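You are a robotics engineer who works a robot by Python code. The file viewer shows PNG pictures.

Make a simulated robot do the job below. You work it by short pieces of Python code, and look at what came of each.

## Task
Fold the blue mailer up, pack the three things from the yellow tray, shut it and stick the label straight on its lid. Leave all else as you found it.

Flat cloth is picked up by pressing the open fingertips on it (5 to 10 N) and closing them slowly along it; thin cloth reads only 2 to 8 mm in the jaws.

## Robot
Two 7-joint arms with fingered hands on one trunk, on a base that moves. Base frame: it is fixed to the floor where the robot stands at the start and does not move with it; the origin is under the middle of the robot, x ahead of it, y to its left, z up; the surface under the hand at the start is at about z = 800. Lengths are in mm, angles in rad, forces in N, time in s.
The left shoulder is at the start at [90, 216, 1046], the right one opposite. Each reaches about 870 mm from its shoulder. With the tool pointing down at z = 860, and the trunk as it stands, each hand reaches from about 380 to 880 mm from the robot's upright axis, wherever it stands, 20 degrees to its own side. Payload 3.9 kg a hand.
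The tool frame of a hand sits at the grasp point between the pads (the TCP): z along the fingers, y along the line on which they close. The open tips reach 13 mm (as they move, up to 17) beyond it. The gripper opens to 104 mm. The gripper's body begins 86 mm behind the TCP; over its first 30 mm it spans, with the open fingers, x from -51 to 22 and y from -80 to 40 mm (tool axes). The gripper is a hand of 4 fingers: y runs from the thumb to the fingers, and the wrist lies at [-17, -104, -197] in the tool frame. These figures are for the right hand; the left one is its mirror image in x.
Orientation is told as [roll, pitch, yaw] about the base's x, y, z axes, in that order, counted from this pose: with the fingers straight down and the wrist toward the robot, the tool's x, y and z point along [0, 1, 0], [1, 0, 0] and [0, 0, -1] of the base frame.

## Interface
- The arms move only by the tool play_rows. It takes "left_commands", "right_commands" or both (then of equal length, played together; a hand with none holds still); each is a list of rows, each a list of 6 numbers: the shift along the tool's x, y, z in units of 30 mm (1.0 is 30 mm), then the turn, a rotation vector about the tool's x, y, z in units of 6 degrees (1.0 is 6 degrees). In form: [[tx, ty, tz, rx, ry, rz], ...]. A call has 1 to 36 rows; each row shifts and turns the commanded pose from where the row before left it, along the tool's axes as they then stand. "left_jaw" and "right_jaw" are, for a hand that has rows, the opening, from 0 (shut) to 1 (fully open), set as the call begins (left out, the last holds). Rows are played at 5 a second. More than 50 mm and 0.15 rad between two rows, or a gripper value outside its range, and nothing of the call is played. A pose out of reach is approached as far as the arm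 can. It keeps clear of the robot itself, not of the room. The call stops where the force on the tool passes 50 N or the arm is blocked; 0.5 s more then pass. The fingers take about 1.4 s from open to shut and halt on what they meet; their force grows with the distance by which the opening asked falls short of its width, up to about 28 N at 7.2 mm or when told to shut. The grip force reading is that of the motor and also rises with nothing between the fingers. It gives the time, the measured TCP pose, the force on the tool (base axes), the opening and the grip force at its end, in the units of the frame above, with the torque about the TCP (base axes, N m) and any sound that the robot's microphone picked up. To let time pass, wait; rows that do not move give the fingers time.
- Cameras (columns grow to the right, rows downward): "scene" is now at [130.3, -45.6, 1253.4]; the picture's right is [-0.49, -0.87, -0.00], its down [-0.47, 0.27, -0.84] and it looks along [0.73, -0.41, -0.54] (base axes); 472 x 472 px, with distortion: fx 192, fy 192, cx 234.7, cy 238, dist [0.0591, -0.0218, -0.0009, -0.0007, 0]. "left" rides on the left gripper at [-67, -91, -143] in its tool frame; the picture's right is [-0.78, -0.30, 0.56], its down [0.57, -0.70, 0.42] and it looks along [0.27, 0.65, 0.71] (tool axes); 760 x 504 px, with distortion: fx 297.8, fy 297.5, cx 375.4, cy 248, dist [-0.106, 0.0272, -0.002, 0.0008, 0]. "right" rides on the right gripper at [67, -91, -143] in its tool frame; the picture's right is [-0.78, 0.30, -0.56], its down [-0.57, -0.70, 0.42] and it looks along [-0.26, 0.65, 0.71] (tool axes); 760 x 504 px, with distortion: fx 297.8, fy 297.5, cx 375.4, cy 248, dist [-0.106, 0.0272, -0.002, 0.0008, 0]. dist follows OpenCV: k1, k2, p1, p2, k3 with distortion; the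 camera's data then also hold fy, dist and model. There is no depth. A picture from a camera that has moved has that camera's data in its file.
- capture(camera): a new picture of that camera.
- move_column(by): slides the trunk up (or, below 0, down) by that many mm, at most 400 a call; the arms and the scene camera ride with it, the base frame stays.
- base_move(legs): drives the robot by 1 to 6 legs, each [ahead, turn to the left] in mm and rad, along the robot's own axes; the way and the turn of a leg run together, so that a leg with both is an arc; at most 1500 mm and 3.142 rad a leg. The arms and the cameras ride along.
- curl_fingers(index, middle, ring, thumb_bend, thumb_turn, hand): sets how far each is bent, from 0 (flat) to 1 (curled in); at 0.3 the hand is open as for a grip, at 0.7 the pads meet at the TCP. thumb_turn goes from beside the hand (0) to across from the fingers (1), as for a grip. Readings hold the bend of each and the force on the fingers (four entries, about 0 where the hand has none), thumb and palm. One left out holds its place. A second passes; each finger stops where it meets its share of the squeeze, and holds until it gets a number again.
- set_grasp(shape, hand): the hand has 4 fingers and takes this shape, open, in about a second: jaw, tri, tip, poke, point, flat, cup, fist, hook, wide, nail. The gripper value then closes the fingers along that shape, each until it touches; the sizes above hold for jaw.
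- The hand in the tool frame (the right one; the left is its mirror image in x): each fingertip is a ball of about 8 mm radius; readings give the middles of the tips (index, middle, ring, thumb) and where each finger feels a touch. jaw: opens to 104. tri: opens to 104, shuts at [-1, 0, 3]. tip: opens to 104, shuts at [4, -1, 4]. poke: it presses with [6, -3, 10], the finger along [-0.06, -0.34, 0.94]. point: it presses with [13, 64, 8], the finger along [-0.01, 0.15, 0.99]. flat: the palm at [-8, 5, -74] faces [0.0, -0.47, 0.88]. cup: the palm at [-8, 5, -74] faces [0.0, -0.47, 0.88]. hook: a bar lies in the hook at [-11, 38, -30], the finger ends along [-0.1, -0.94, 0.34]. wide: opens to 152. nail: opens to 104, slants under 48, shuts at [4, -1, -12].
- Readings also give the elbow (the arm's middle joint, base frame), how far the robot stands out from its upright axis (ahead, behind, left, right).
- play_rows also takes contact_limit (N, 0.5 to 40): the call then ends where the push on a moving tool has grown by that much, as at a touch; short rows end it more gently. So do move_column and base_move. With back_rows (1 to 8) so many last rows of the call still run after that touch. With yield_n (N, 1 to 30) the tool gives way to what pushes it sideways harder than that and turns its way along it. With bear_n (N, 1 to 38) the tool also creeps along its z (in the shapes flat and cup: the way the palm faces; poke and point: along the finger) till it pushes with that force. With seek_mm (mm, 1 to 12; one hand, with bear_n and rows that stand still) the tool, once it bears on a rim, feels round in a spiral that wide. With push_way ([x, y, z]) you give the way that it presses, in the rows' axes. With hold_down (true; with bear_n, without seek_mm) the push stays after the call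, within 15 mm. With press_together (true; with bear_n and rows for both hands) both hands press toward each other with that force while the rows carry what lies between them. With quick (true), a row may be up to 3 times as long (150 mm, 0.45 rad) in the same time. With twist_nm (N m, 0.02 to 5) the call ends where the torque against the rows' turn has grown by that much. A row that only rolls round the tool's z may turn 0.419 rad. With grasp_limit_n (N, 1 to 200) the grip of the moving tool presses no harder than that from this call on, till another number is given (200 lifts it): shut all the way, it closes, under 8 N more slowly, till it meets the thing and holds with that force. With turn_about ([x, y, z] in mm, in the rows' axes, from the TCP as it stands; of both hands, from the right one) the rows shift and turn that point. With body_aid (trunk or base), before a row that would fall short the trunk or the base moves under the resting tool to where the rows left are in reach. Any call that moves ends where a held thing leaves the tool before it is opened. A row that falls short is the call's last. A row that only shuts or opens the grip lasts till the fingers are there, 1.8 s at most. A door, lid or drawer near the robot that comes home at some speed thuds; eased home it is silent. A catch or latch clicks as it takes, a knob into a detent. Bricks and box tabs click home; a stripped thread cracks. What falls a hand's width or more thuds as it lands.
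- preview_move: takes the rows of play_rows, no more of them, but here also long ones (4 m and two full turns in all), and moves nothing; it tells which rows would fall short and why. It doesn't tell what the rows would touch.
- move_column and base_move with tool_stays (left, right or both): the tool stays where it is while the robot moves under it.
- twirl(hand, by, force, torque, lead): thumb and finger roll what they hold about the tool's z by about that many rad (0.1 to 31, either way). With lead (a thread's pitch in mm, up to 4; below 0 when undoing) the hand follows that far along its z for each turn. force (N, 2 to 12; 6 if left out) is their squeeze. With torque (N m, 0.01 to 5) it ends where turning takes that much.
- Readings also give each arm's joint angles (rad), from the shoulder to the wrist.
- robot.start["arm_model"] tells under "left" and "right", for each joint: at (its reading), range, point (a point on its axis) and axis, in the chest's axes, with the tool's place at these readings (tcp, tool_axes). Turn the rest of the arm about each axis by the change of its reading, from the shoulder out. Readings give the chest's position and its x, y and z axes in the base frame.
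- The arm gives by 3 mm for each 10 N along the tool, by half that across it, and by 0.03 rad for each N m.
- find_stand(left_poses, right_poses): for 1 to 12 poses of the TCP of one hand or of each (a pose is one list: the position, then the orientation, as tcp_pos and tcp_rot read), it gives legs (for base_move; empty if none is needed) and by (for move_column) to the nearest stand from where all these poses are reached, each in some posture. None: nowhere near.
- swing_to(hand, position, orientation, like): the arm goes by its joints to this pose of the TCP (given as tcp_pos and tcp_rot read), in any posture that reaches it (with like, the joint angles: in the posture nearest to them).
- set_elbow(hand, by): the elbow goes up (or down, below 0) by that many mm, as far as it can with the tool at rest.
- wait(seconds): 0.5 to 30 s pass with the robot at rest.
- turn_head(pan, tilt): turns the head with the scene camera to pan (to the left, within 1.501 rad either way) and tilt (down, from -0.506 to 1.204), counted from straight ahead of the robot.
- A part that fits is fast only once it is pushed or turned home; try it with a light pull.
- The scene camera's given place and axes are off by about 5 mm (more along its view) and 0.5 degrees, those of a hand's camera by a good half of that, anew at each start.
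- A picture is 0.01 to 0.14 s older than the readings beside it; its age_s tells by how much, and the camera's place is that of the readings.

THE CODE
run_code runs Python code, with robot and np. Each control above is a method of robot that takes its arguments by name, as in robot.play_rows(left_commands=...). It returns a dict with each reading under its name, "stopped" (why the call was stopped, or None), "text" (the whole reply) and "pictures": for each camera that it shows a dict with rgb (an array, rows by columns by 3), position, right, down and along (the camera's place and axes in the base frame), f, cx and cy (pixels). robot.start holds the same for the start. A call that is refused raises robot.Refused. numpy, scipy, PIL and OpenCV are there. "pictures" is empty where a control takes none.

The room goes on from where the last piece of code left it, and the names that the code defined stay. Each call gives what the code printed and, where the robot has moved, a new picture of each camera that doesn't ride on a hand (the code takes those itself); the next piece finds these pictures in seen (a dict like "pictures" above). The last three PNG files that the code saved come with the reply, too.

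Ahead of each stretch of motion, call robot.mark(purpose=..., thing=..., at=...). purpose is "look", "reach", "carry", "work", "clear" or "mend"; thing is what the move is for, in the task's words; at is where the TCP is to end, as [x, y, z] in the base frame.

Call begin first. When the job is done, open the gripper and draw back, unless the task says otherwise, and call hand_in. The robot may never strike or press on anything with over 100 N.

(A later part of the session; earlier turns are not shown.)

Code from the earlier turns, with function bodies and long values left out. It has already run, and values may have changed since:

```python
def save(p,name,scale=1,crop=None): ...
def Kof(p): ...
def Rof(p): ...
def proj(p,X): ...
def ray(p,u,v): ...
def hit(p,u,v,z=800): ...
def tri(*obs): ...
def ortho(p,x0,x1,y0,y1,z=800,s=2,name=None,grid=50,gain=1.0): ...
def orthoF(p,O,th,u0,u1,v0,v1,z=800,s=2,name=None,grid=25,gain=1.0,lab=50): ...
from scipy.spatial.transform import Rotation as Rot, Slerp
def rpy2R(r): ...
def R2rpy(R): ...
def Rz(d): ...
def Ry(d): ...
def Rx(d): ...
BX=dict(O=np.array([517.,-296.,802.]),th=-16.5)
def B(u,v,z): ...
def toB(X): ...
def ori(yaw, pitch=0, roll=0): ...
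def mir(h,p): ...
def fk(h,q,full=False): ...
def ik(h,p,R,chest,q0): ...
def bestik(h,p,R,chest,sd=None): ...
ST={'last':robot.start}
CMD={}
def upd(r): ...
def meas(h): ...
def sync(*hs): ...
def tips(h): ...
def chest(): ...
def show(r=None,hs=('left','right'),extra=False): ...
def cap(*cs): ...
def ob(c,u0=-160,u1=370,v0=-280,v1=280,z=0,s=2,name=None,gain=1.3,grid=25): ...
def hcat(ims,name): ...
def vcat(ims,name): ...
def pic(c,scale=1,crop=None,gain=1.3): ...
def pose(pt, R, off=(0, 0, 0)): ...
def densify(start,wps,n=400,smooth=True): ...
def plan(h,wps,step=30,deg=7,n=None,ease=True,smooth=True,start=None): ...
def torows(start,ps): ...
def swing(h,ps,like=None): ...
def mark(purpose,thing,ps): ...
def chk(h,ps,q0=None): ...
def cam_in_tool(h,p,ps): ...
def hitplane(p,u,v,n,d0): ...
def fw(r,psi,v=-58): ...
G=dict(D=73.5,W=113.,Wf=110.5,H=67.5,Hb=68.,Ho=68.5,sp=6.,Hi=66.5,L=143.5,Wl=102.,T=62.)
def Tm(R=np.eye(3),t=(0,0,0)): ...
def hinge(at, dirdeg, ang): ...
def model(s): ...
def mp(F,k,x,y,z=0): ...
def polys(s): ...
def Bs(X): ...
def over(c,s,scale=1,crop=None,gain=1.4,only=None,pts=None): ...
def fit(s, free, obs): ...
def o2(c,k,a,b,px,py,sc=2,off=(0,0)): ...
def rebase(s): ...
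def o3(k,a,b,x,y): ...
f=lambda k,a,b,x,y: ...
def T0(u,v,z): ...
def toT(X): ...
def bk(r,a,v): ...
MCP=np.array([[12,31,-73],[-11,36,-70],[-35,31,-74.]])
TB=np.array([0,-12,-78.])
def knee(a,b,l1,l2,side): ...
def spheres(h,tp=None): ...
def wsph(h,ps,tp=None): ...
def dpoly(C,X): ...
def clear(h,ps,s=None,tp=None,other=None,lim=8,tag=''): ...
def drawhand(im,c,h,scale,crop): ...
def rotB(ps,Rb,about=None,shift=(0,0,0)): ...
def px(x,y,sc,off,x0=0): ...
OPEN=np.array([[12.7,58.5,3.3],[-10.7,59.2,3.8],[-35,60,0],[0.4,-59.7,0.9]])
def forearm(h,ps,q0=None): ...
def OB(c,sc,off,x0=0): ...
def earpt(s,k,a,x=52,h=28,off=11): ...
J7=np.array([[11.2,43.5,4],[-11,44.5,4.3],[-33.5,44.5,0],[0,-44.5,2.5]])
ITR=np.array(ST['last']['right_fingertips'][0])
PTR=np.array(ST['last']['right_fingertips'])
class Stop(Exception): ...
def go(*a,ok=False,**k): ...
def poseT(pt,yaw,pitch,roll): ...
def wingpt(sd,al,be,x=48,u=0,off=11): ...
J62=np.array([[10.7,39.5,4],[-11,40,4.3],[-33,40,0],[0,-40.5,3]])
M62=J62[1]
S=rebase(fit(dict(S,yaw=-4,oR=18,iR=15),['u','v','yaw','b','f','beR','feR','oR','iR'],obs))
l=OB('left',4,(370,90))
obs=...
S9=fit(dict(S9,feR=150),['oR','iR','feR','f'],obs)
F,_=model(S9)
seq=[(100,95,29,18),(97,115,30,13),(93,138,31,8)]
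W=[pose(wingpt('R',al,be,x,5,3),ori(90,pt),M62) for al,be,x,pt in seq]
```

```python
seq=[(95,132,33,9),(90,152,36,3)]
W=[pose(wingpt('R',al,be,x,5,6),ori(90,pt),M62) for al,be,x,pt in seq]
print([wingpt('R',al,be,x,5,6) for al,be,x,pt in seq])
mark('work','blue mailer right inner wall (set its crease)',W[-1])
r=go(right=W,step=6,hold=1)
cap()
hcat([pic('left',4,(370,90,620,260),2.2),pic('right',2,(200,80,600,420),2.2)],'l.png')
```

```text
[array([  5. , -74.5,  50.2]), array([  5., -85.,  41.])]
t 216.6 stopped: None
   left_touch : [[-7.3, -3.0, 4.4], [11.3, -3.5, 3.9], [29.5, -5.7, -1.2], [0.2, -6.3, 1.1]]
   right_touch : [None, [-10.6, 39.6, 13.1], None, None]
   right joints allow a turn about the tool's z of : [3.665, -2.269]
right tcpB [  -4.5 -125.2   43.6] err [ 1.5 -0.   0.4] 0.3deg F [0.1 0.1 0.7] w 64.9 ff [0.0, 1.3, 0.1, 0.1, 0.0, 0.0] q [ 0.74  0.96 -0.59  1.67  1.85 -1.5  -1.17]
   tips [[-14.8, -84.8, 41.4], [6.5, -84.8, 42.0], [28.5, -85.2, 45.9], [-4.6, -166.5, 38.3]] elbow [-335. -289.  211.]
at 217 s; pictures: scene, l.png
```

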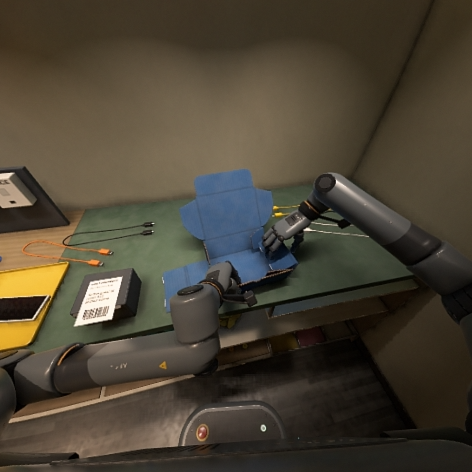

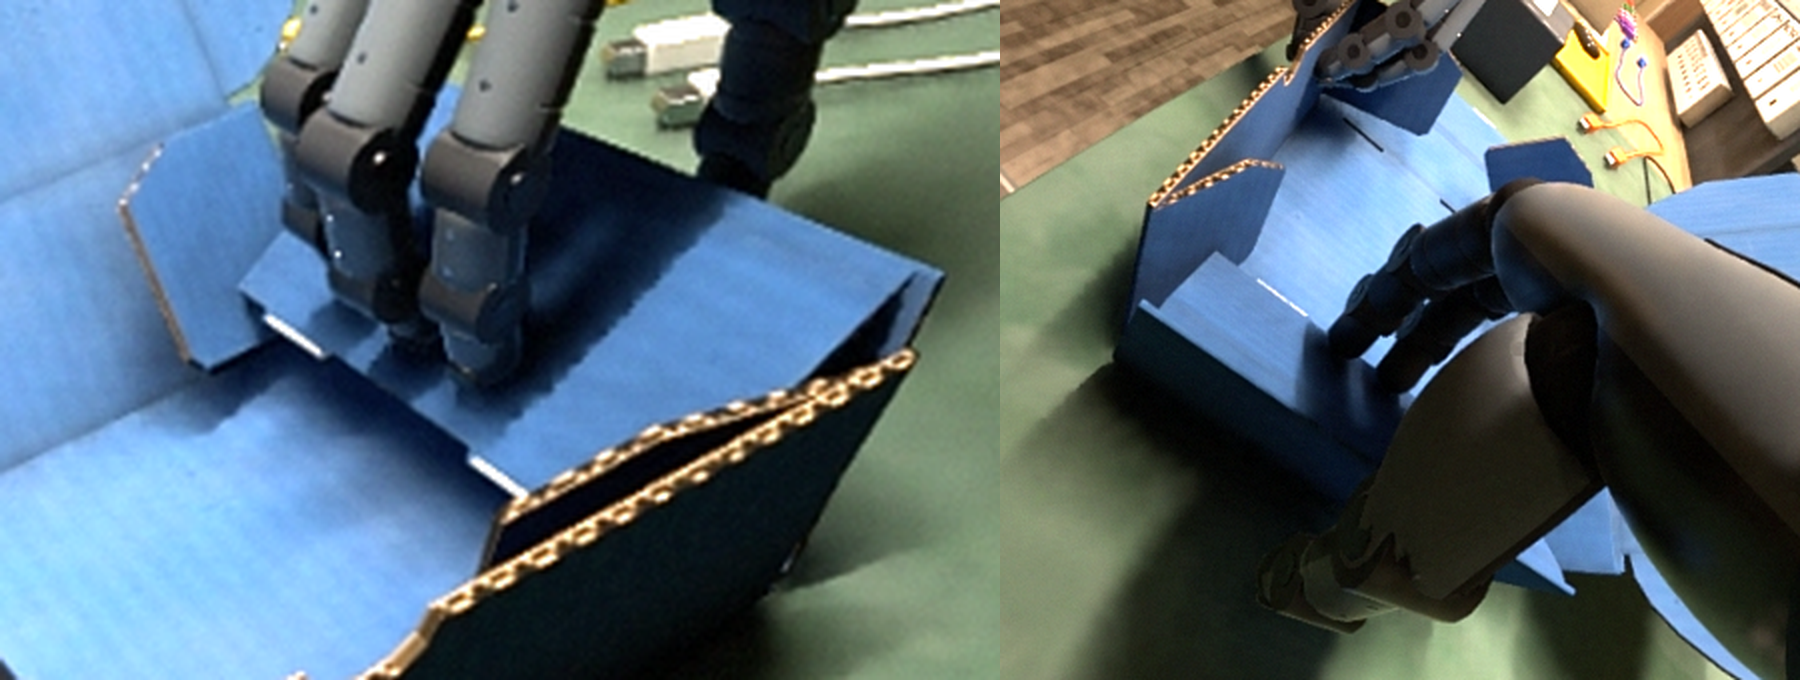

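```python
obs=[l('iR',66.5,69,240,287),l('oR',68.5,-75.5,943,273),l('f',67.5,110.5,914,355),l('feR',70,-50,503,515),l('beR',70,50,122,208),l('beR',70,6.5,186,360),l('lid',0,-102,226,104),l('iR',69.5,-26,470,457)]
S9=fit(dict(S9,oR=75,iR=135,feR=160,beR=150),['oR','iR','feR','f','beR','b'],obs)
```

```text
{'oR': 73.1, 'iR': 144.7, 'feR': 165.0, 'f': 76.6, 'beR': 153.8, 'b': 55.1} res [ 0.5 -1.1 -2.6 -0.5  0.8 -1.6  0.7 -0.4 -0.5 -0.3  0.8  1.2  0.2  1.4  1.4 -1. ]
at 217 s; pictures: none, as the robot has not moved
```

```python
seq=[(72,120,50,10),(66,95,50,18),(55,72,50,24)]
W=[pose(wingpt('R',al,be,x,5,12),ori(90,pt),M62) for al,be,x,pt in seq]+[pose((15,-175,108),ori(86,24),M62)]
print([wingpt('R',al,be,x,5,12) for al,be,x,pt in seq])
for ps,(al,be) in zip(W,[(72,120),(66,95),(55,72),(50,72)]): clear('right',ps,dict(S,oR=al,iR=be),J62)
mark('clear','blue mailer right side wall',W[-1])
r=go(right=W,left=[rotB(CMD['left'],np.eye(3),shift=(5,0,0))],step=14,hold=1)
cap()
St=dict(S,oR=51,iR=72,feR=88,beR=80,b=55,f=83)
hcat([over('left',St,2,(330,0,720,330)),over('right',St,1.6,(150,0,650,412))],'l.png')
```

```text
[array([  5. , -78.8,  70.9]), array([  5. , -95.1,  95.7]), array([   5. , -131.7,  109.3])]
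 right [  -6. -119.   68.] ['iR:middle2 2']
 right [  -6. -134.   87.] ['iR:middle2 2']
 right [  -6. -170.   97.] ['iR:middle2 2']
 right [   1. -212.   96.] []
t 219.5 stopped: None
   left_touch : [[-8.3, -0.7, 3.4], [9.8, -3.7, 2.6], [27.6, -6.9, -1.5], [0.1, -6.5, 0.9]]
   left joints allow a turn about the tool's z of : [5.585, -0.698]
   right joints allow a turn about the tool's z of : [4.189, -1.571]
left tcpB [-72.5  54.5  47.4] err [ 0.2 -2.3  9.8] 0.5deg F [-2.6 -1.1 15.6] w 0.1 ff [16.5, 6.5, 1.0, 0.0, 25.1, 0.0] q [ 0.47  0.74 -1.18  2.42 -0.08 -1.45  1.75]
   tips [[-70.4, 47.0, 47.7], [-69.2, 63.3, 40.7], [-67.5, 82.0, 39.1], [-83.0, 55.7, 44.9]] elbow [-158.  504.  115.]
right tcpB [   1.2 -212.9   96.1] err [-0.2 -0.5  0.4] 0.3deg F [ 0.4 -0.  -0.4] w 65.0 ff [0.0, 0.1, 0.0, 0.1, 0.1, 0.0] q [ 0.77  0.96 -0.39  1.24  2.15 -1.73 -1.39]
   tips [[-6.4, -173.7, 108.2], [14.6, -175.3, 109.1], [36.6, -178.6, 112.1], [-1.4, -249.7, 76.7]] elbow [-336. -292.  220.]
at 220 s; pictures: scene, l.png
```

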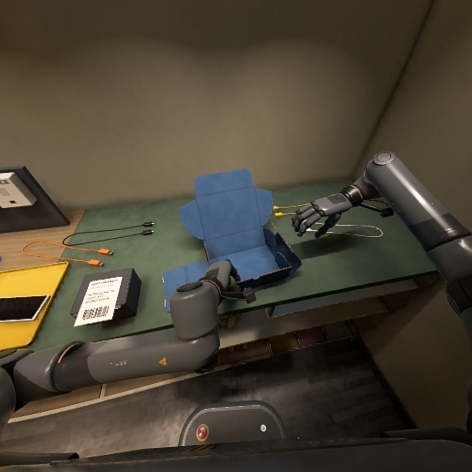

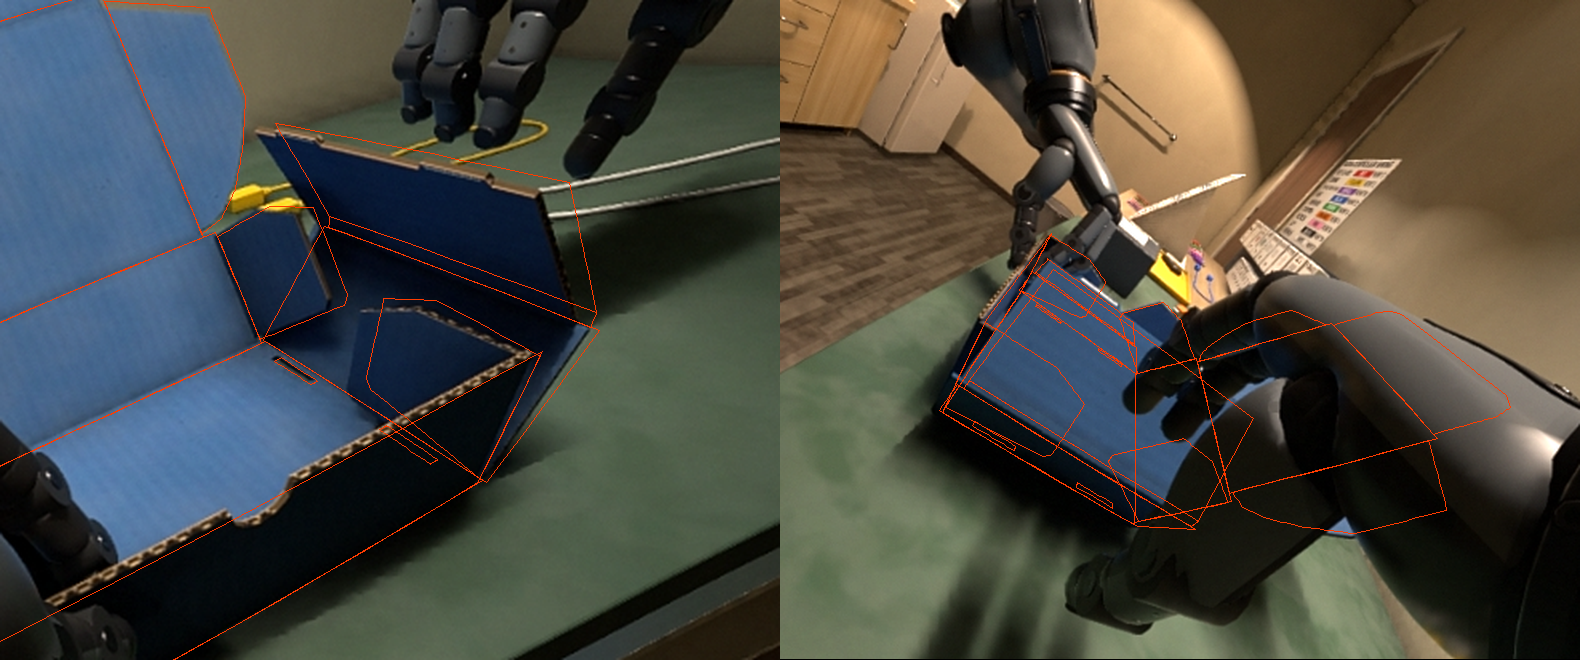

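```python
import inspect
print(G)
S.update(dict(f=85,b=55,oR=54,iR=78,feR=96,beR=89,feL=78,beL=89))
cap()
hcat([pic('scene',2)],'a.png')
hcat([over('right',S,1.6)],'b.png')
hcat([over('left',S,1.6)],'c.png')
show()
```

```text
{'D': 73.5, 'W': 113.0, 'Wf': 110.5, 'H': 67.5, 'Hb': 68.0, 'Ho': 68.5, 'sp': 6.0, 'Hi': 66.5, 'L': 143.5, 'Wl': 102.0, 'T': 62.0}
left tcpB [-72.5  54.5  47.4] err [ 0.2 -2.3  9.8] 0.5deg F [-2.6 -1.1 15.6] w 0.1 ff [16.5, 6.5, 1.0, 0.0, 25.1, 0.0] q [ 0.47  0.74 -1.18  2.42 -0.08 -1.45  1.75]
   tips [[-70.4, 47.0, 47.7], [-69.2, 63.3, 40.7], [-67.5, 82.0, 39.1], [-83.0, 55.7, 44.9]] elbow [-158.  504.  115.]
right tcpB [   1.2 -212.9   96.1] err [-0.2 -0.5  0.4] 0.3deg F [ 0.4 -0.  -0.4] w 65.0 ff [0.0, 0.1, 0.0, 0.1, 0.1, 0.0] q [ 0.77  0.96 -0.39  1.24  2.15 -1.73 -1.39]
   tips [[-6.4, -173.7, 108.2], [14.6, -175.3, 109.1], [36.6, -178.6, 112.1], [-1.4, -249.7, 76.7]] elbow [-336. -292.  220.]
at 220 s; pictures: a.png, b.png, c.png
```

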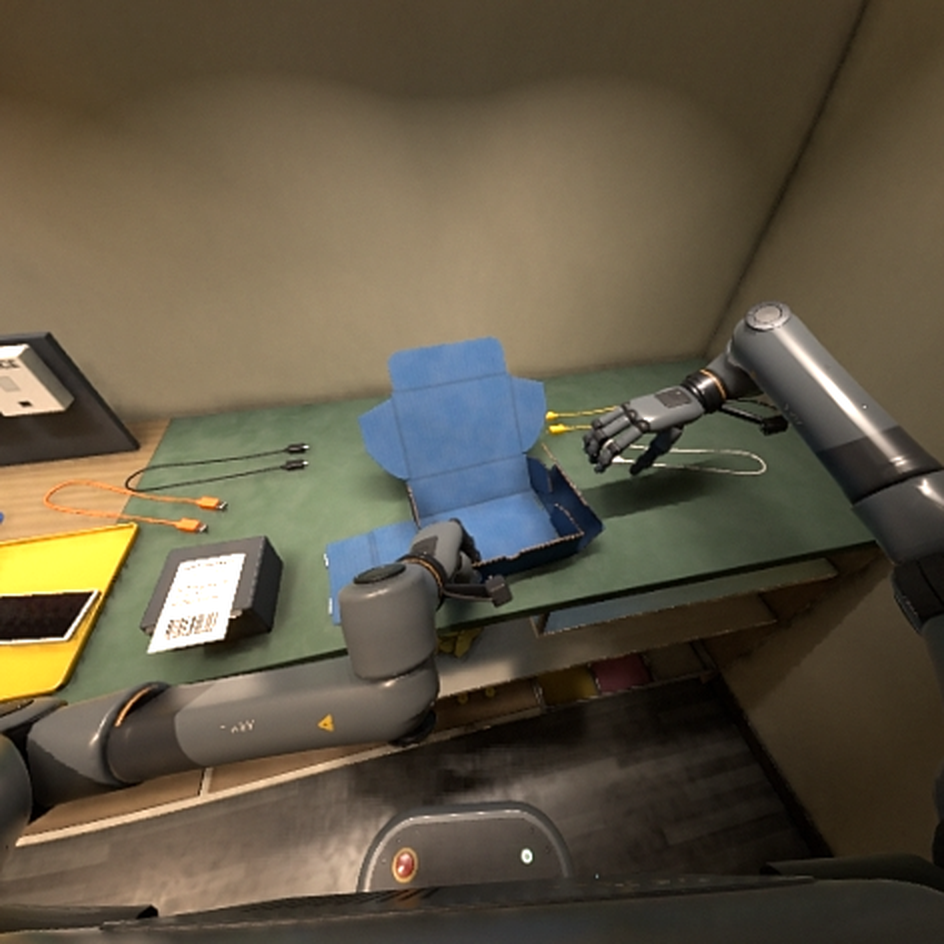

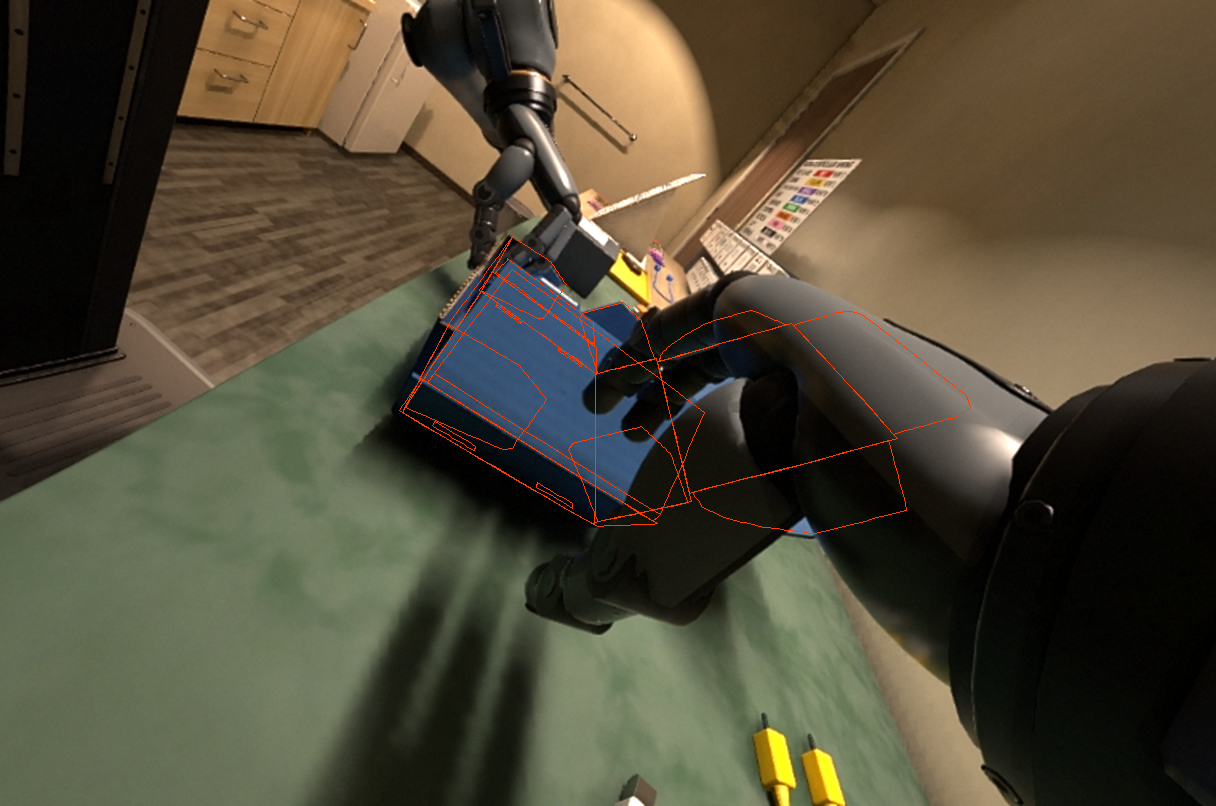

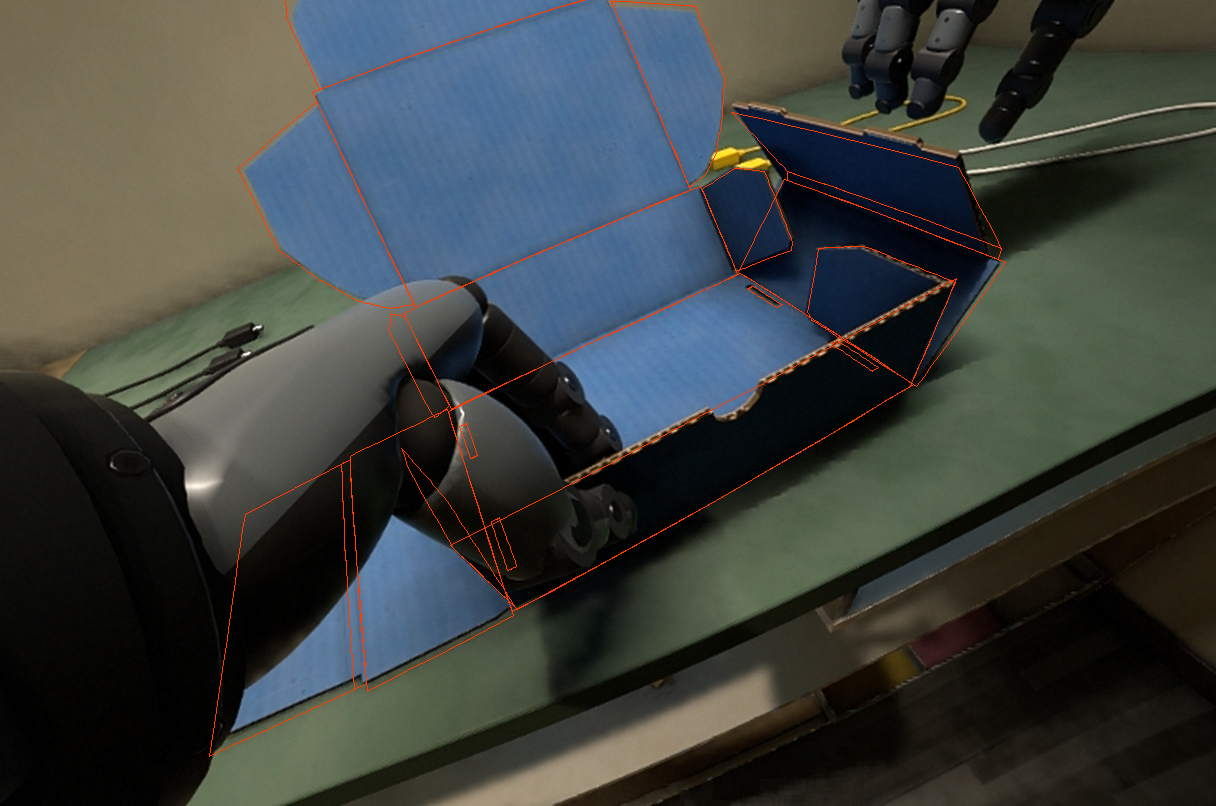

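```python
print(J62, M62, J7)
I62=J62[0] if not isinstance(J62,dict) else None
def tst(yaw,pitch,roll,pts,bs):
    R=ori(yaw,pitch,roll)
    for p,b in zip(pts,bs):
        ps=pose(p,R,I62); clear('right',ps,dict(S,b=b),J62,lim=10,tag=f'{yaw},{pitch},{roll} b{b}')
        q,e,pt=ik('right',ps[0],ps[1],chest(),np.array(ST['last']['right_joint angles'])); print('     err %.1f'%e,np.array2string(q,precision=2), toB(ps[0]+np.array(J62)@R.T).round().tolist())
for y,p,r in [(55,20,0),(65,30,0),(60,35,15),(60,35,-15)]:
    tst(y,p,r,[(130,-190,75),(148,-135,72),(118,-130,98),(89,-130,106)],[55,55,72,88])
```

```text
[[ 10.7  39.5   4. ]
 [-11.   40.    4.3]
 [-33.   40.    0. ]
 [  0.  -40.5   3. ]] [-11.   40.    4.3] [[ 11.2  43.5   4. ]
 [-11.   44.5   4.3]
 [-33.5  44.5   0. ]
 [  0.  -44.5   2.5]]
55,20,0 b55 right [ 117. -228.   65.] []
     err 0.0 [ 0.8   0.78 -0.34  1.13  1.78 -1.32 -1.11] [[130.0, -190.0, 75.0], [148.0, -202.0, 75.0], [165.0, -216.0, 79.0], [95.0, -258.0, 49.0]]
55,20,0 b55 right [ 135. -173.   62.] ['dR:middle1 -12']
     err 0.0 [ 0.8   0.72 -0.38  1.23  1.71 -1.24 -1.  ] [[148.0, -135.0, 72.0], [166.0, -147.0, 72.0], [183.0, -161.0, 76.0], [113.0, -203.0, 46.0]]
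55,20,0 b72 right [ 105. -168.   88.] ['dR:index1 -11']
     err 0.0 [ 0.71  0.82 -0.36  1.44  1.75 -1.22 -0.89] [[118.0, -130.0, 98.0], [136.0, -142.0, 98.0], [153.0, -156.0, 102.0], [83.0, -198.0, 72.0]]
55,20,0 b88 right [  76. -168.   96.] ['dR:index1 -11']
     err 0.0 [ 0.62  0.89 -0.31  1.58  1.77 -1.21 -0.84] [[89.0, -130.0, 106.0], [107.0, -142.0, 106.0], [124.0, -156.0, 110.0], [54.0, -198.0, 80.0]]
65,30,0 b55 right [ 124. -227.   59.] []
     err 0.0 [ 1.04  0.61 -0.19  0.55  1.78 -1.59 -1.51] [[130.0, -190.0, 75.0], [150.0, -199.0, 75.0], [169.0, -210.0, 79.0], [110.0, -258.0, 36.0]]
65,30,0 b55 right [ 142. -172.   56.] ['dR:index2 -11']
     err 0.0 [ 0.94  0.58 -0.26  0.8   1.82 -1.46 -1.37] [[148.0, -135.0, 72.0], [168.0, -144.0, 72.0], [187.0, -155.0, 76.0], [128.0, -203.0, 33.0]]
65,30,0 b72 right [ 112. -167.   82.] ['dR:index2 -11']
     err 0.0 [ 0.79  0.69 -0.26  1.13  1.89 -1.41 -1.21] [[118.0, -130.0, 98.0], [138.0, -139.0, 98.0], [157.0, -150.0, 102.0], [98.0, -198.0, 59.0]]
65,30,0 b88 right [  83. -167.   90.] ['dR:index1 -12']
     err 0.0 [ 0.68  0.76 -0.23  1.31  1.92 -1.39 -1.15] [[89.0, -130.0, 106.0], [109.0, -139.0, 106.0], [128.0, -150.0, 110.0], [69.0, -198.0, 67.0]]
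60,35,15 b55 right [ 123. -224.   53.] []
     err 23.7 [ 1.11  0.53  0.08  0.36  1.57 -1.71 -1.45] [[130.0, -190.0, 75.0], [150.0, -197.0, 70.0], [170.0, -208.0, 69.0], [107.0, -251.0, 28.0]]
60,35,15 b55 right [ 141. -169.   50.] ['dR:index1 -11']
     err 14.5 [ 1.13  0.45  0.05  0.36  1.57 -1.65 -1.43] [[148.0, -135.0, 72.0], [168.0, -142.0, 67.0], [188.0, -153.0, 66.0], [125.0, -196.0, 25.0]]
60,35,15 b72 right [ 111. -164.   76.] ['dR:index1 -12']
     err 0.0 [ 0.96  0.59 -0.24  0.73  1.94 -1.61 -1.24] [[118.0, -130.0, 98.0], [138.0, -137.0, 93.0], [158.0, -148.0, 92.0], [95.0, -191.0, 51.0]]
60,35,15 b88 right [  82. -164.   84.] ['dR:index1 -3']
     err 0.0 [ 0.8   0.68 -0.23  1.02  2.02 -1.56 -1.13] [[89.0, -130.0, 106.0], [109.0, -137.0, 101.0], [129.0, -148.0, 100.0], [66.0, -191.0, 59.0]]
60,35,-15 b55 right [ 120. -226.   58.] []
     err 0.0 [ 0.57  0.62 -0.    1.26  1.74 -1.25 -1.37] [[130.0, -190.0, 75.0], [147.0, -203.0, 80.0], [162.0, -218.0, 88.0], [105.0, -254.0, 32.0]]
60,35,-15 b55 right [ 138. -171.   55.] ['dR:middle1 -11']
     err 0.0 [ 0.56  0.59 -0.11  1.36  1.7  -1.13 -1.29] [[148.0, -135.0, 72.0], [165.0, -148.0, 77.0], [180.0, -163.0, 85.0], [123.0, -199.0, 29.0]]
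60,35,-15 b72 right [ 108. -166.   81.] ['dR:middle1 -11']
     err 0.0 [ 0.47  0.65 -0.08  1.55  1.71 -1.11 -1.17] [[118.0, -130.0, 98.0], [135.0, -143.0, 103.0], [150.0, -158.0, 111.0], [93.0, -194.0, 55.0]]
60,35,-15 b88 right [  79. -166.   89.] ['dR:index2 -11']
     err 0.0 [ 0.38  0.73 -0.08  1.68  1.76 -1.08 -1.13] [[89.0, -130.0, 106.0], [106.0, -143.0, 111.0], [121.0, -158.0, 119.0], [64.0, -194.0, 63.0]]
at 220 s; pictures: none, as the robot has not moved
```

```python
import itertools,time
def mind(h,ps,s,tp,keys=None,FP=None):
    C,r,n=wsph(h,ps,tp);F,Pn=FP or model(s);out={}
    for k in (keys or Pn):
        d=dpoly(C,np.array([mp(F,k,*p,-1.25) for p in Pn[k]]))-r-1.25;i=d.argmin();out[k]=(d[i],n[i],C[i])
    out['table']=((C[:,2]+2.5-r).min(),'',None)
    return out
FP=model(S);res=[]
SH=np.array([-435,-61,333.]);Rc=CMD['right'][1]
def wr(ps): return toB(ps[0]+ps[1]@np.array([-17,-104,-197.]))
t0=time.time()
for y,p,r in itertools.product([40,50,60,70,80],[20,30,40,50,60],[-45,-30,-15,0,15]):
    R=ori(y,p,r)
    for rr,v in [(95,-122),(110,-130),(125,-138),(140,-142)]:
        for gap in (14,20,28):
            pt=np.array(bk(rr,55,v))+gap*np.array([.819,0,-.574]);ps=pose(pt,R,J62[0])
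            dw=np.linalg.norm(wr(ps)-SH)
            if dw>605: continue
            o=mind('right',ps,S,J62,['dR','lid','beR','oR','iR'],FP);m=min(x[0] for x in o.values())
            if m>3: res.append((gap,round(np.degrees(Rot.from_matrix(R@Rc.T).magnitude())),y,p,r,rr,v,round(m),round(dw)));break
print(time.time()-t0,len(res))
for x in sorted(res)[:25]: print(x)
print()
for x in sorted(res,key=lambda x:x[1])[:25]: print(x)
```

```text
3.4466781616210938 0
at 220 s; pictures: none, as the robot has not moved
```

```python
res=[]
for y,p,r in itertools.product([20,35,50,65,80],[20,35,50,65,80],[-60,-40,-20,0,20]):
    R=ori(y,p,r)
    for rr,v in [(85,-112),(95,-122),(110,-130),(125,-138),(140,-145)]:
        for gap in (14,22,32):
            pt=np.array(bk(rr,55,v))+gap*np.array([.819,0,-.574]);ps=pose(pt,R,J62[0])
            dw=np.linalg.norm(wr(ps)-SH)
            if dw>620: continue
            o=mind('right',ps,S,J62,['dR','lid','beR','oR','iR'],FP);k=min(o,key=lambda k:o[k][0])
            res.append((round(o[k][0]),k,o[k][1],gap,round(np.degrees(Rot.from_matrix(R@Rc.T).magnitude())),y,p,r,rr,v,round(dw)))
for x in sorted(res,reverse=True)[:30]: print(x)
print(MCP,TB, knee(MCP[0],J62[0],45,42,1))
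```

```text
(-3, 'dR', 'index1', 32, 49, 35, 50, 20, 140, -145, 609)
(-3, 'dR', 'index1', 32, 47, 35, 20, 20, 140, -145, 590)
(-3, 'dR', 'index1', 32, 46, 35, 35, 20, 140, -145, 593)
(-5, 'dR', 'index1', 32, 61, 20, 20, 20, 140, -145, 535)
(-6, 'dR', 'index1', 32, 49, 35, 50, 20, 125, -138, 604)
(-7, 'dR', 'index1', 32, 66, 20, 65, 20, 140, -145, 582)
(-7, 'dR', 'index1', 32, 59, 20, 35, 20, 140, -145, 534)
(-8, 'dR', 'middle2', 14, 77, 35, 65, -20, 110, -130, 499)
(-8, 'dR', 'middle1', 32, 61, 35, 20, -20, 125, -138, 459)
(-8, 'dR', 'index2', 32, 65, 35, 65, 0, 125, -138, 568)
(-8, 'dR', 'index2', 22, 66, 20, 65, 20, 140, -145, 573)
(-8, 'dR', 'index2', 22, 57, 35, 50, 0, 140, -145, 532)
(-8, 'dR', 'index2', 22, 54, 50, 65, 0, 125, -138, 614)
(-8, 'dR', 'index2', 14, 67, 20, 35, 0, 140, -145, 458)
(-8, 'dR', 'index2', 14, 61, 65, 50, -40, 110, -130, 516)
(-8, 'dR', 'index2', 14, 61, 20, 50, 20, 140, -145, 535)
(-8, 'dR', 'index2', 14, 61, 20, 50, 20, 125, -138, 530)
(-8, 'dR', 'index2', 14, 54, 50, 65, 0, 140, -145, 611)
(-8, 'dR', 'index2', 14, 44, 50, 50, 0, 140, -145, 585)
(-8, 'dR', 'index1', 32, 61, 35, 20, -20, 140, -145, 466)
(-8, 'dR', 'index1', 32, 61, 20, 50, 20, 140, -145, 551)
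(-8, 'dR', 'index1', 32, 61, 20, 20, 20, 95, -122, 512)
(-8, 'dR', 'index1', 32, 52, 35, 35, 0, 140, -145, 525)
(-8, 'dR', 'index1', 32, 47, 50, 20, -20, 140, -145, 509)
(-8, 'dR', 'index1', 32, 46, 35, 35, 20, 125, -138, 586)
(-8, 'dR', 'index1', 22, 61, 20, 20, 20, 110, -130, 511)
(-9, 'oR', 'cam', 14, 77, 35, 65, -20, 140, -145, 503)
(-9, 'iR', 'thenar', 14, 72, 50, 50, -40, 95, -122, 465)
(-9, 'iR', 'camarm', 32, 70, 20, 50, 0, 95, -122, 478)
(-9, 'iR', 'cam', 14, 78, 20, 35, -20, 125, -138, 410)
[[ 12.  31. -73.]
 [-11.  36. -70.]
 [-35.  31. -74.]] [  0. -12. -78.] [ 11.3  55.1 -35. ]
at 220 s; pictures: none, as the robot has not moved
```

```python
print(PTR,ITR)
res=[]
for y,p,r in itertools.product([50,60,70,80,90],[10,20,30,40],[-45,-30,-15,0,15]):
    R=ori(y,p,r)
    for rr,v in [(85,-105),(95,-115),(110,-122),(125,-130)]:
        for gap in (16,22):
            pt=np.array(bk(rr,55,v))+gap*np.array([.819,0,-.574]);ps=pose(pt,R,ITR)
            dw=np.linalg.norm(wr(ps)-SH)
            if dw>612: continue
            o=mind('right',ps,S,PTR,['dR','lid','beR','oR','iR'],FP);k=min(o,key=lambda k:o[k][0])
            res.append((round(o[k][0]),k,o[k][1],gap,round(np.degrees(Rot.from_matrix(R@Rc.T).magnitude())),y,p,r,rr,v,round(dw)))
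for x in sorted(res,reverse=True)[:30]: print(x)
```

```text
[[ 16.9  95.2 -24. ]
 [-11.4 -13.5 -36.1]
 [-29.1 -15.  -41.8]
 [  8.   24.5 -18.3]] [ 16.9  95.2 -24. ]
(-7, 'dR', 'index2', 16, 48, 80, 20, -45, 125, -130, 564)
(-7, 'dR', 'index2', 16, 48, 50, 40, -15, 110, -122, 538)
(-7, 'dR', 'index2', 16, 39, 70, 20, -30, 125, -130, 556)
(-8, 'dR', 'index2', 22, 67, 50, 20, -45, 95, -115, 440)
(-8, 'dR', 'index2', 22, 66, 50, 10, -45, 110, -122, 433)
(-8, 'dR', 'index2', 22, 66, 50, 10, -45, 95, -115, 428)
(-8, 'dR', 'index2', 22, 59, 60, 10, -45, 95, -115, 460)
(-8, 'dR', 'index2', 22, 59, 60, 10, -45, 85, -105, 454)
(-8, 'dR', 'index2', 22, 55, 50, 10, -30, 85, -105, 451)
(-8, 'dR', 'index2', 22, 51, 60, 40, -30, 125, -130, 552)
(-8, 'dR', 'index2', 22, 48, 80, 30, -45, 95, -115, 575)
(-8, 'dR', 'index2', 22, 48, 50, 40, -15, 125, -130, 549)
(-8, 'dR', 'index2', 22, 46, 90, 10, -45, 125, -130, 593)
(-8, 'dR', 'index2', 22, 46, 90, 10, -45, 110, -122, 585)
(-8, 'dR', 'index2', 22, 40, 70, 30, -30, 110, -122, 570)
(-8, 'dR', 'index2', 22, 36, 60, 30, -15, 95, -115, 561)
(-8, 'dR', 'index2', 22, 36, 60, 10, -15, 125, -130, 551)
(-8, 'dR', 'index2', 22, 35, 80, 10, -30, 125, -130, 587)
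(-8, 'dR', 'index2', 22, 35, 80, 10, -30, 110, -122, 578)
(-8, 'dR', 'index2', 22, 35, 60, 20, -15, 125, -130, 560)
(-8, 'dR', 'index2', 22, 33, 50, 30, 15, 95, -115, 608)
(-8, 'dR', 'index2', 16, 60, 50, 40, -30, 125, -130, 507)
(-8, 'dR', 'index2', 16, 54, 70, 30, -45, 125, -130, 538)
(-8, 'dR', 'index2', 16, 54, 70, 30, -45, 110, -122, 533)
(-8, 'dR', 'index2', 16, 51, 60, 40, -30, 125, -130, 547)
(-8, 'dR', 'index2', 16, 51, 60, 40, -30, 110, -122, 542)
(-8, 'dR', 'index2', 16, 49, 80, 10, -45, 125, -130, 547)
(-8, 'dR', 'index2', 16, 48, 80, 30, -45, 110, -122, 575)
(-8, 'dR', 'index2', 16, 48, 80, 30, -45, 95, -115, 570)
(-8, 'dR', 'index2', 16, 48, 80, 20, -45, 110, -122, 557)
at 220 s; pictures: none, as the robot has not moved
```

```python
def closest_poly(c,X):
    n=np.cross(X[1]-X[0],X[2]-X[0]);n/=np.linalg.norm(n);q=c-n*np.dot(c-X[0],n)
    sg=[np.dot(np.cross(b-a,q-a),n) for a,b in zip(X,np.roll(X,-1,0))]
    if all(s>=0 for s in sg) or all(s<=0 for s in sg): return q
    best=None
    for a,b in zip(X,np.roll(X,-1,0)):
        t=np.clip(np.dot(c-a,b-a)/np.dot(b-a,b-a),0,1);p=a+t*(b-a)
        if best is None or np.linalg.norm(c-p)<np.linalg.norm(c-best): best=p
    return best
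def pushc(ps,tp,b,h='right'):
    s=dict(S,b=b);F,Pn=model(s);X=np.array([mp(F,'dR',*p,-1.25) for p in Pn['dR']]);nb=np.array([-np.sin(np.radians(b)),0,np.cos(np.radians(b))])
    C,r,n=wsph(h,ps,tp)
    for d in np.arange(0,70,1.):
        dd=dpoly(C+nb*d,X)-r-1.25;i=dd.argmin()
        if dd[i]<0:
            c=C[i]+nb*d;q=closest_poly(c,X);nn=(q-c)/np.linalg.norm(q-c);return d,n[i],round(float(nn@nb),2),q.round()
    return None
for nm,tp in (('jaw',J62),('open',OPEN),('ptr',PTR)):
    res=[];tp=np.array(tp)
    for y,p,r in itertools.product([45,60,75],[15,30,45],[-30,-15,0,15]):
        R=ori(y,p,r)
        for rr,v in [(80,-100),(95,-112),(110,-122),(125,-130)]:
            for gap in (30,40,50,60):
                pt=np.array(bk(rr,55,v))+gap*np.array([.819,0,-.574]);ps=pose(pt,R,tp[0])
                dw=np.linalg.norm(wr(ps)-SH)
                if dw>608: break
                o=mind('right',ps,S,tp,['dR','lid','beR','oR','iR'],FP);k=min(o,key=lambda k:o[k][0])
                if o[k][0]>3:
                    pc=pushc(ps,tp,55)
                    if pc: res.append((pc[2],pc[0],pc[1],pc[3].tolist(),gap,round(np.degrees(Rot.from_matrix(R@Rc.T).magnitude())),y,p,r,rr,v,round(dw)))
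                    break
    print(nm,len(res))
    for x in sorted(res,reverse=True)[:8]: print(x)
```

```text
jaw 0
open 0
ptr 20
(1.0, np.float64(11.0), 'index1', [149.0, -161.0, 110.0], 60, 35, 60, 15, -15, 125, -130, 586)
(1.0, np.float64(10.0), 'index1', [141.0, -153.0, 97.0], 60, 35, 60, 15, -15, 110, -122, 579)
(1.0, np.float64(8.0), 'index1', [146.0, -158.0, 105.0], 50, 36, 60, 30, -15, 125, -130, 597)
(1.0, np.float64(7.0), 'index1', [138.0, -150.0, 92.0], 50, 36, 60, 30, -15, 110, -122, 591)
(1.0, np.float64(7.0), 'index1', [136.0, -148.0, 90.0], 50, 27, 60, 15, 0, 95, -112, 607)
(1.0, np.float64(6.0), 'index1', [128.0, -137.0, 77.0], 50, 27, 60, 15, 0, 80, -100, 598)
(0.99, np.float64(11.0), 'index1', [124.0, -133.0, 71.0], 60, 36, 75, 15, -30, 80, -100, 581)
(0.97, np.float64(12.0), 'index1', [132.0, -144.0, 84.0], 60, 36, 75, 15, -30, 95, -112, 590)
at 220 s; pictures: none, as the robot has not moved
```

```python
TPI=np.array([ITR,J62[1],J62[2],J62[3]])
R1=ori(60,25,-12)
def tipat(rr,b,v,gap): return np.array(bk(rr,b,v))+gap*np.array([np.sin(np.radians(b)),0,-np.cos(np.radians(b))])
pin=pose(tipat(110,55,-122,54),R1,ITR)
print('in',toB(pin[0]),np.linalg.norm(wr(pin)-SH),pushc(pin,TPI,55)); clear('right',pin,S,TPI,lim=14)
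pre=pose((150,-185,84),ori(64,25,-10),ITR); clear('right',pre,S,TPI,lim=14)
for b,R in ((66,R1),(77,R1),(88,R1),(88,ori(66,25,-8))):
    ps=pose(tipat(112,b,-122,54),R,ITR);pc=pushc(ps,TPI,b);print(b,toB(ps[0]).round(),pc)
    ps2=(ps[0]+Rz(BX['th'])@(pc[0]*np.array([-np.sin(np.radians(b)),0,np.cos(np.radians(b))])),R)
    clear('right',ps2,dict(S,b=b),TPI,lim=14)
```

```text
in [ 160.5 -200.2    0.8] 595.0276965632925 (np.float64(10.0), 'index1', 0.77, array([ 140., -152.,   95.]))
 right [ 161. -200.    1.] ['table:thumb -24', 'dR:index1 9']
 right [ 135. -264.   25.] ['table:thumb -0']
66 [ 148. -200.   22.] (np.float64(10.0), 'index1', 0.95, array([ 123., -155.,  112.]))
 right [ 139. -200.   26.] ['table:thumb 1', 'dR:index1 -1']
77 [ 131. -200.   39.] (np.float64(12.0), 'index1', 1.0, array([ 101., -158.,  124.]))
 right [ 119. -200.   41.] ['dR:index1 -1']
88 [ 111. -200.   52.] (np.float64(12.0), 'index1', 0.78, array([  77., -161.,  133.]))
 right [  99. -200.   52.] ['dR:index1 -0']
88 [ 118. -201.   50.] (np.float64(22.0), 'index1', 0.99, array([  77., -161.,  133.]))
 right [  96. -201.   51.] ['dR:index1 -1']
at 220 s; pictures: none, as the robot has not moved
```

```python
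R1=ori(62,22,-10)
pin=pose(tipat(122,55,-130,50),R1,ITR)
print('in',toB(pin[0]),np.linalg.norm(wr(pin)-SH),pushc(pin,PTR,55)); clear('right',pin,S,PTR,lim=25)
pre=pose((150,-185,96),ori(66,22,-8),ITR); clear('right',pre,S,PTR,lim=25)
PP={}
for b,rr,R in ((58,120,R1),(66,116,R1),(77,112,ori(64,22,-8)),(89,108,ori(66,22,-6))):
    ps=pose(tipat(rr,b,-126,54),R,ITR);pc=pushc(ps,PTR,b);print(b,toB(ps[0]).round(),pc)
    ps2=(ps[0]+Rz(BX['th'])@(pc[0]*np.array([-np.sin(np.radians(b)),0,np.cos(np.radians(b))])),R);PP[b]=ps2
    clear('right',ps2,dict(S,b=b),PTR,lim=25)
go(right=[pre,pin,PP[66],PP[77],PP[89]],preview=True)
```

```text
in [ 165.  -210.9   16.4] 608.1456254604725 (np.float64(8.0), 'index1', 0.76, array([ 148., -160.,  108.]))
 right [ 165. -211.   16.] ['dR:index1 7']
 right [ 136. -266.   40.] ['dR:index2 18']
58 [ 163. -207.   18.] (np.float64(10.0), 'index1', 0.93, array([ 141., -159.,  111.]))
 right [ 155. -207.   24.] ['dR:index1 -0']
66 [ 151. -207.   29.] (np.float64(12.0), 'index1', 0.93, array([ 126., -159.,  119.]))
 right [ 140. -207.   34.] ['dR:index1 -1']
77 [ 134. -207.   41.] (np.float64(17.0), 'index1', 0.94, array([ 102., -161.,  130.]))
 right [ 118. -207.   45.] ['dR:index1 -0']
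89 [ 114. -207.   51.] (np.float64(25.0), 'index1', 0.9, array([  75., -161.,  133.]))
 right [  89. -207.   51.] ['dR:index1 -1']
13 rows: every row is in reach
right fingertips at the last pose, as now bent (base frame): [[613.0, -484.0, 865.0], [630.0, -496.0, 868.0], [647.0, -509.0, 873.0], [581.0, -554.0, 836.0]]
at 220 s; pictures: scene
```

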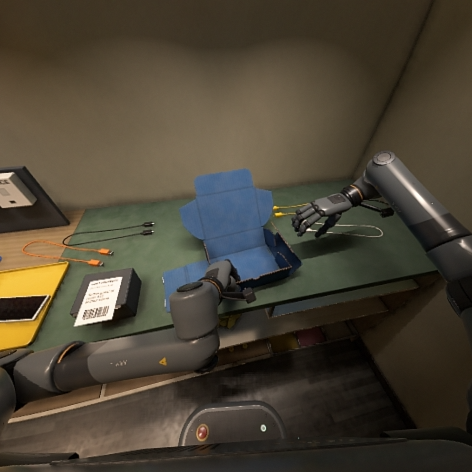

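```python
def pathclear(h,wps,s,tp,keys=None,start=None):
    FP=model(s);worst={}
    for i,ps in enumerate(plan(h,wps,12,4,start=start)):
        for k,x in mind(h,ps,s,tp,keys,FP).items():
            if k not in worst or x[0]<worst[k][0]: worst[k]=(round(float(x[0])),x[1],i)
    print({k:v for k,v in worst.items() if v[0]<20})
mid=pose((70,-178,128),ori(76,23,-4),ITR)
pathclear('right',[mid,pre,pin],S,PTR)
mark('mend','back wall of the blue mailer',PP[89])
upd(robot.curl_fingers(index=0,middle=.9,ring=.9,thumb_bend=.9,thumb_turn=1,hand='right'))
go(right=[mid,pre,pin],step=28)
cap();hcat([over('left',S,1.4)],'a.png');hcat([pic('right',1.2)],'b.png')
```

```text
{'dR': (6, 'index1', 19)}
t 223.5 stopped: None
   left_touch : [[-7.3, -1.6, 2.8], [9.2, -4.0, 2.8], [28.0, -6.8, -2.4], [-0.4, -5.7, 0.5]]
   right joints allow a turn about the tool's z of : [0.698, -0.175]
right tcpB [ 166.  -211.1   17.5] err [ 1.  -0.2  1.1] 0.3deg F [ 0.9  0.1 -0.8] w 55.9 ff [0.1, 0.0, 0.0, 0.0, 0.0, 0.0] q [ 0.94  0.68 -0.51  0.84  1.89 -1.19 -1.46]
   tips [[186.8, -130.5, 72.7], [158.7, -236.4, 49.1], [168.8, -250.1, 53.6], [163.6, -190.7, 44.0]] elbow [-260. -233.  210.]
at 224 s; pictures: scene, a.png, b.png
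```

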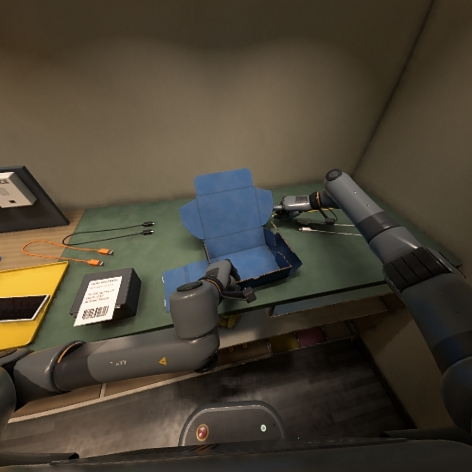

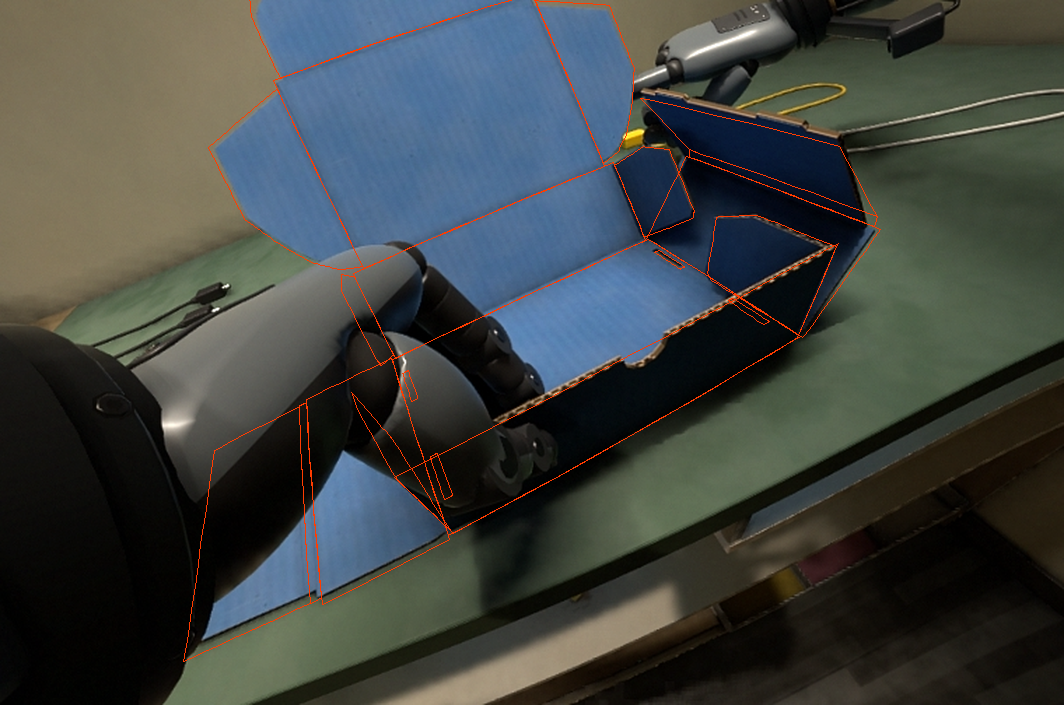

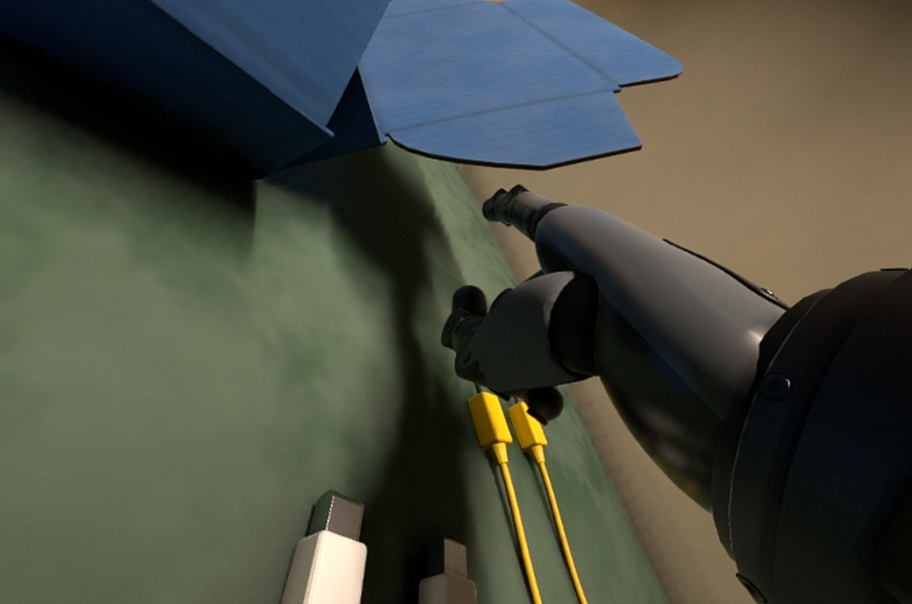

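```python
sh=lambda ps,*d: rotB(ps,np.eye(3),shift=d)
go(right=[sh(PP[66],-4,4,5),sh(PP[77],-6,5,4),sh(PP[89],-4,5,2)],step=12,contact_limit=9)
cap();hcat([over('left',dict(S,b=86),1.4)],'a.png');hcat([over('right',dict(S,b=86),1.2)],'b.png')
```

```text
t 227.7 stopped: None
   left_touch : [[-7.8, -1.5, 3.4], [9.4, -3.8, 3.2], [27.9, -7.2, -2.3], [-0.1, -6.2, 1.8]]
   right_touch : [[23.6, 58.2, -63.2], None, None, None]
   right joints allow a turn about the tool's z of : [0.873, -1.92]
right tcpB [  86.  -201.8   52.9] err [ 0.5  0.2 -0.4] 0.4deg F [ 0.6  0.6 -0.3] w 62.2 ff [0.8, 0.0, 0.0, 0.0, 0.1, 0.0] q [ 0.72  0.9  -0.44  1.3   1.98 -1.26 -1.26]
   tips [[102.5, -118.5, 117.4], [83.0, -228.6, 84.0], [94.5, -241.4, 87.3], [83.4, -182.5, 80.2]] elbow [-329. -284.  203.]
at 228 s; pictures: scene, a.png, b.png
```

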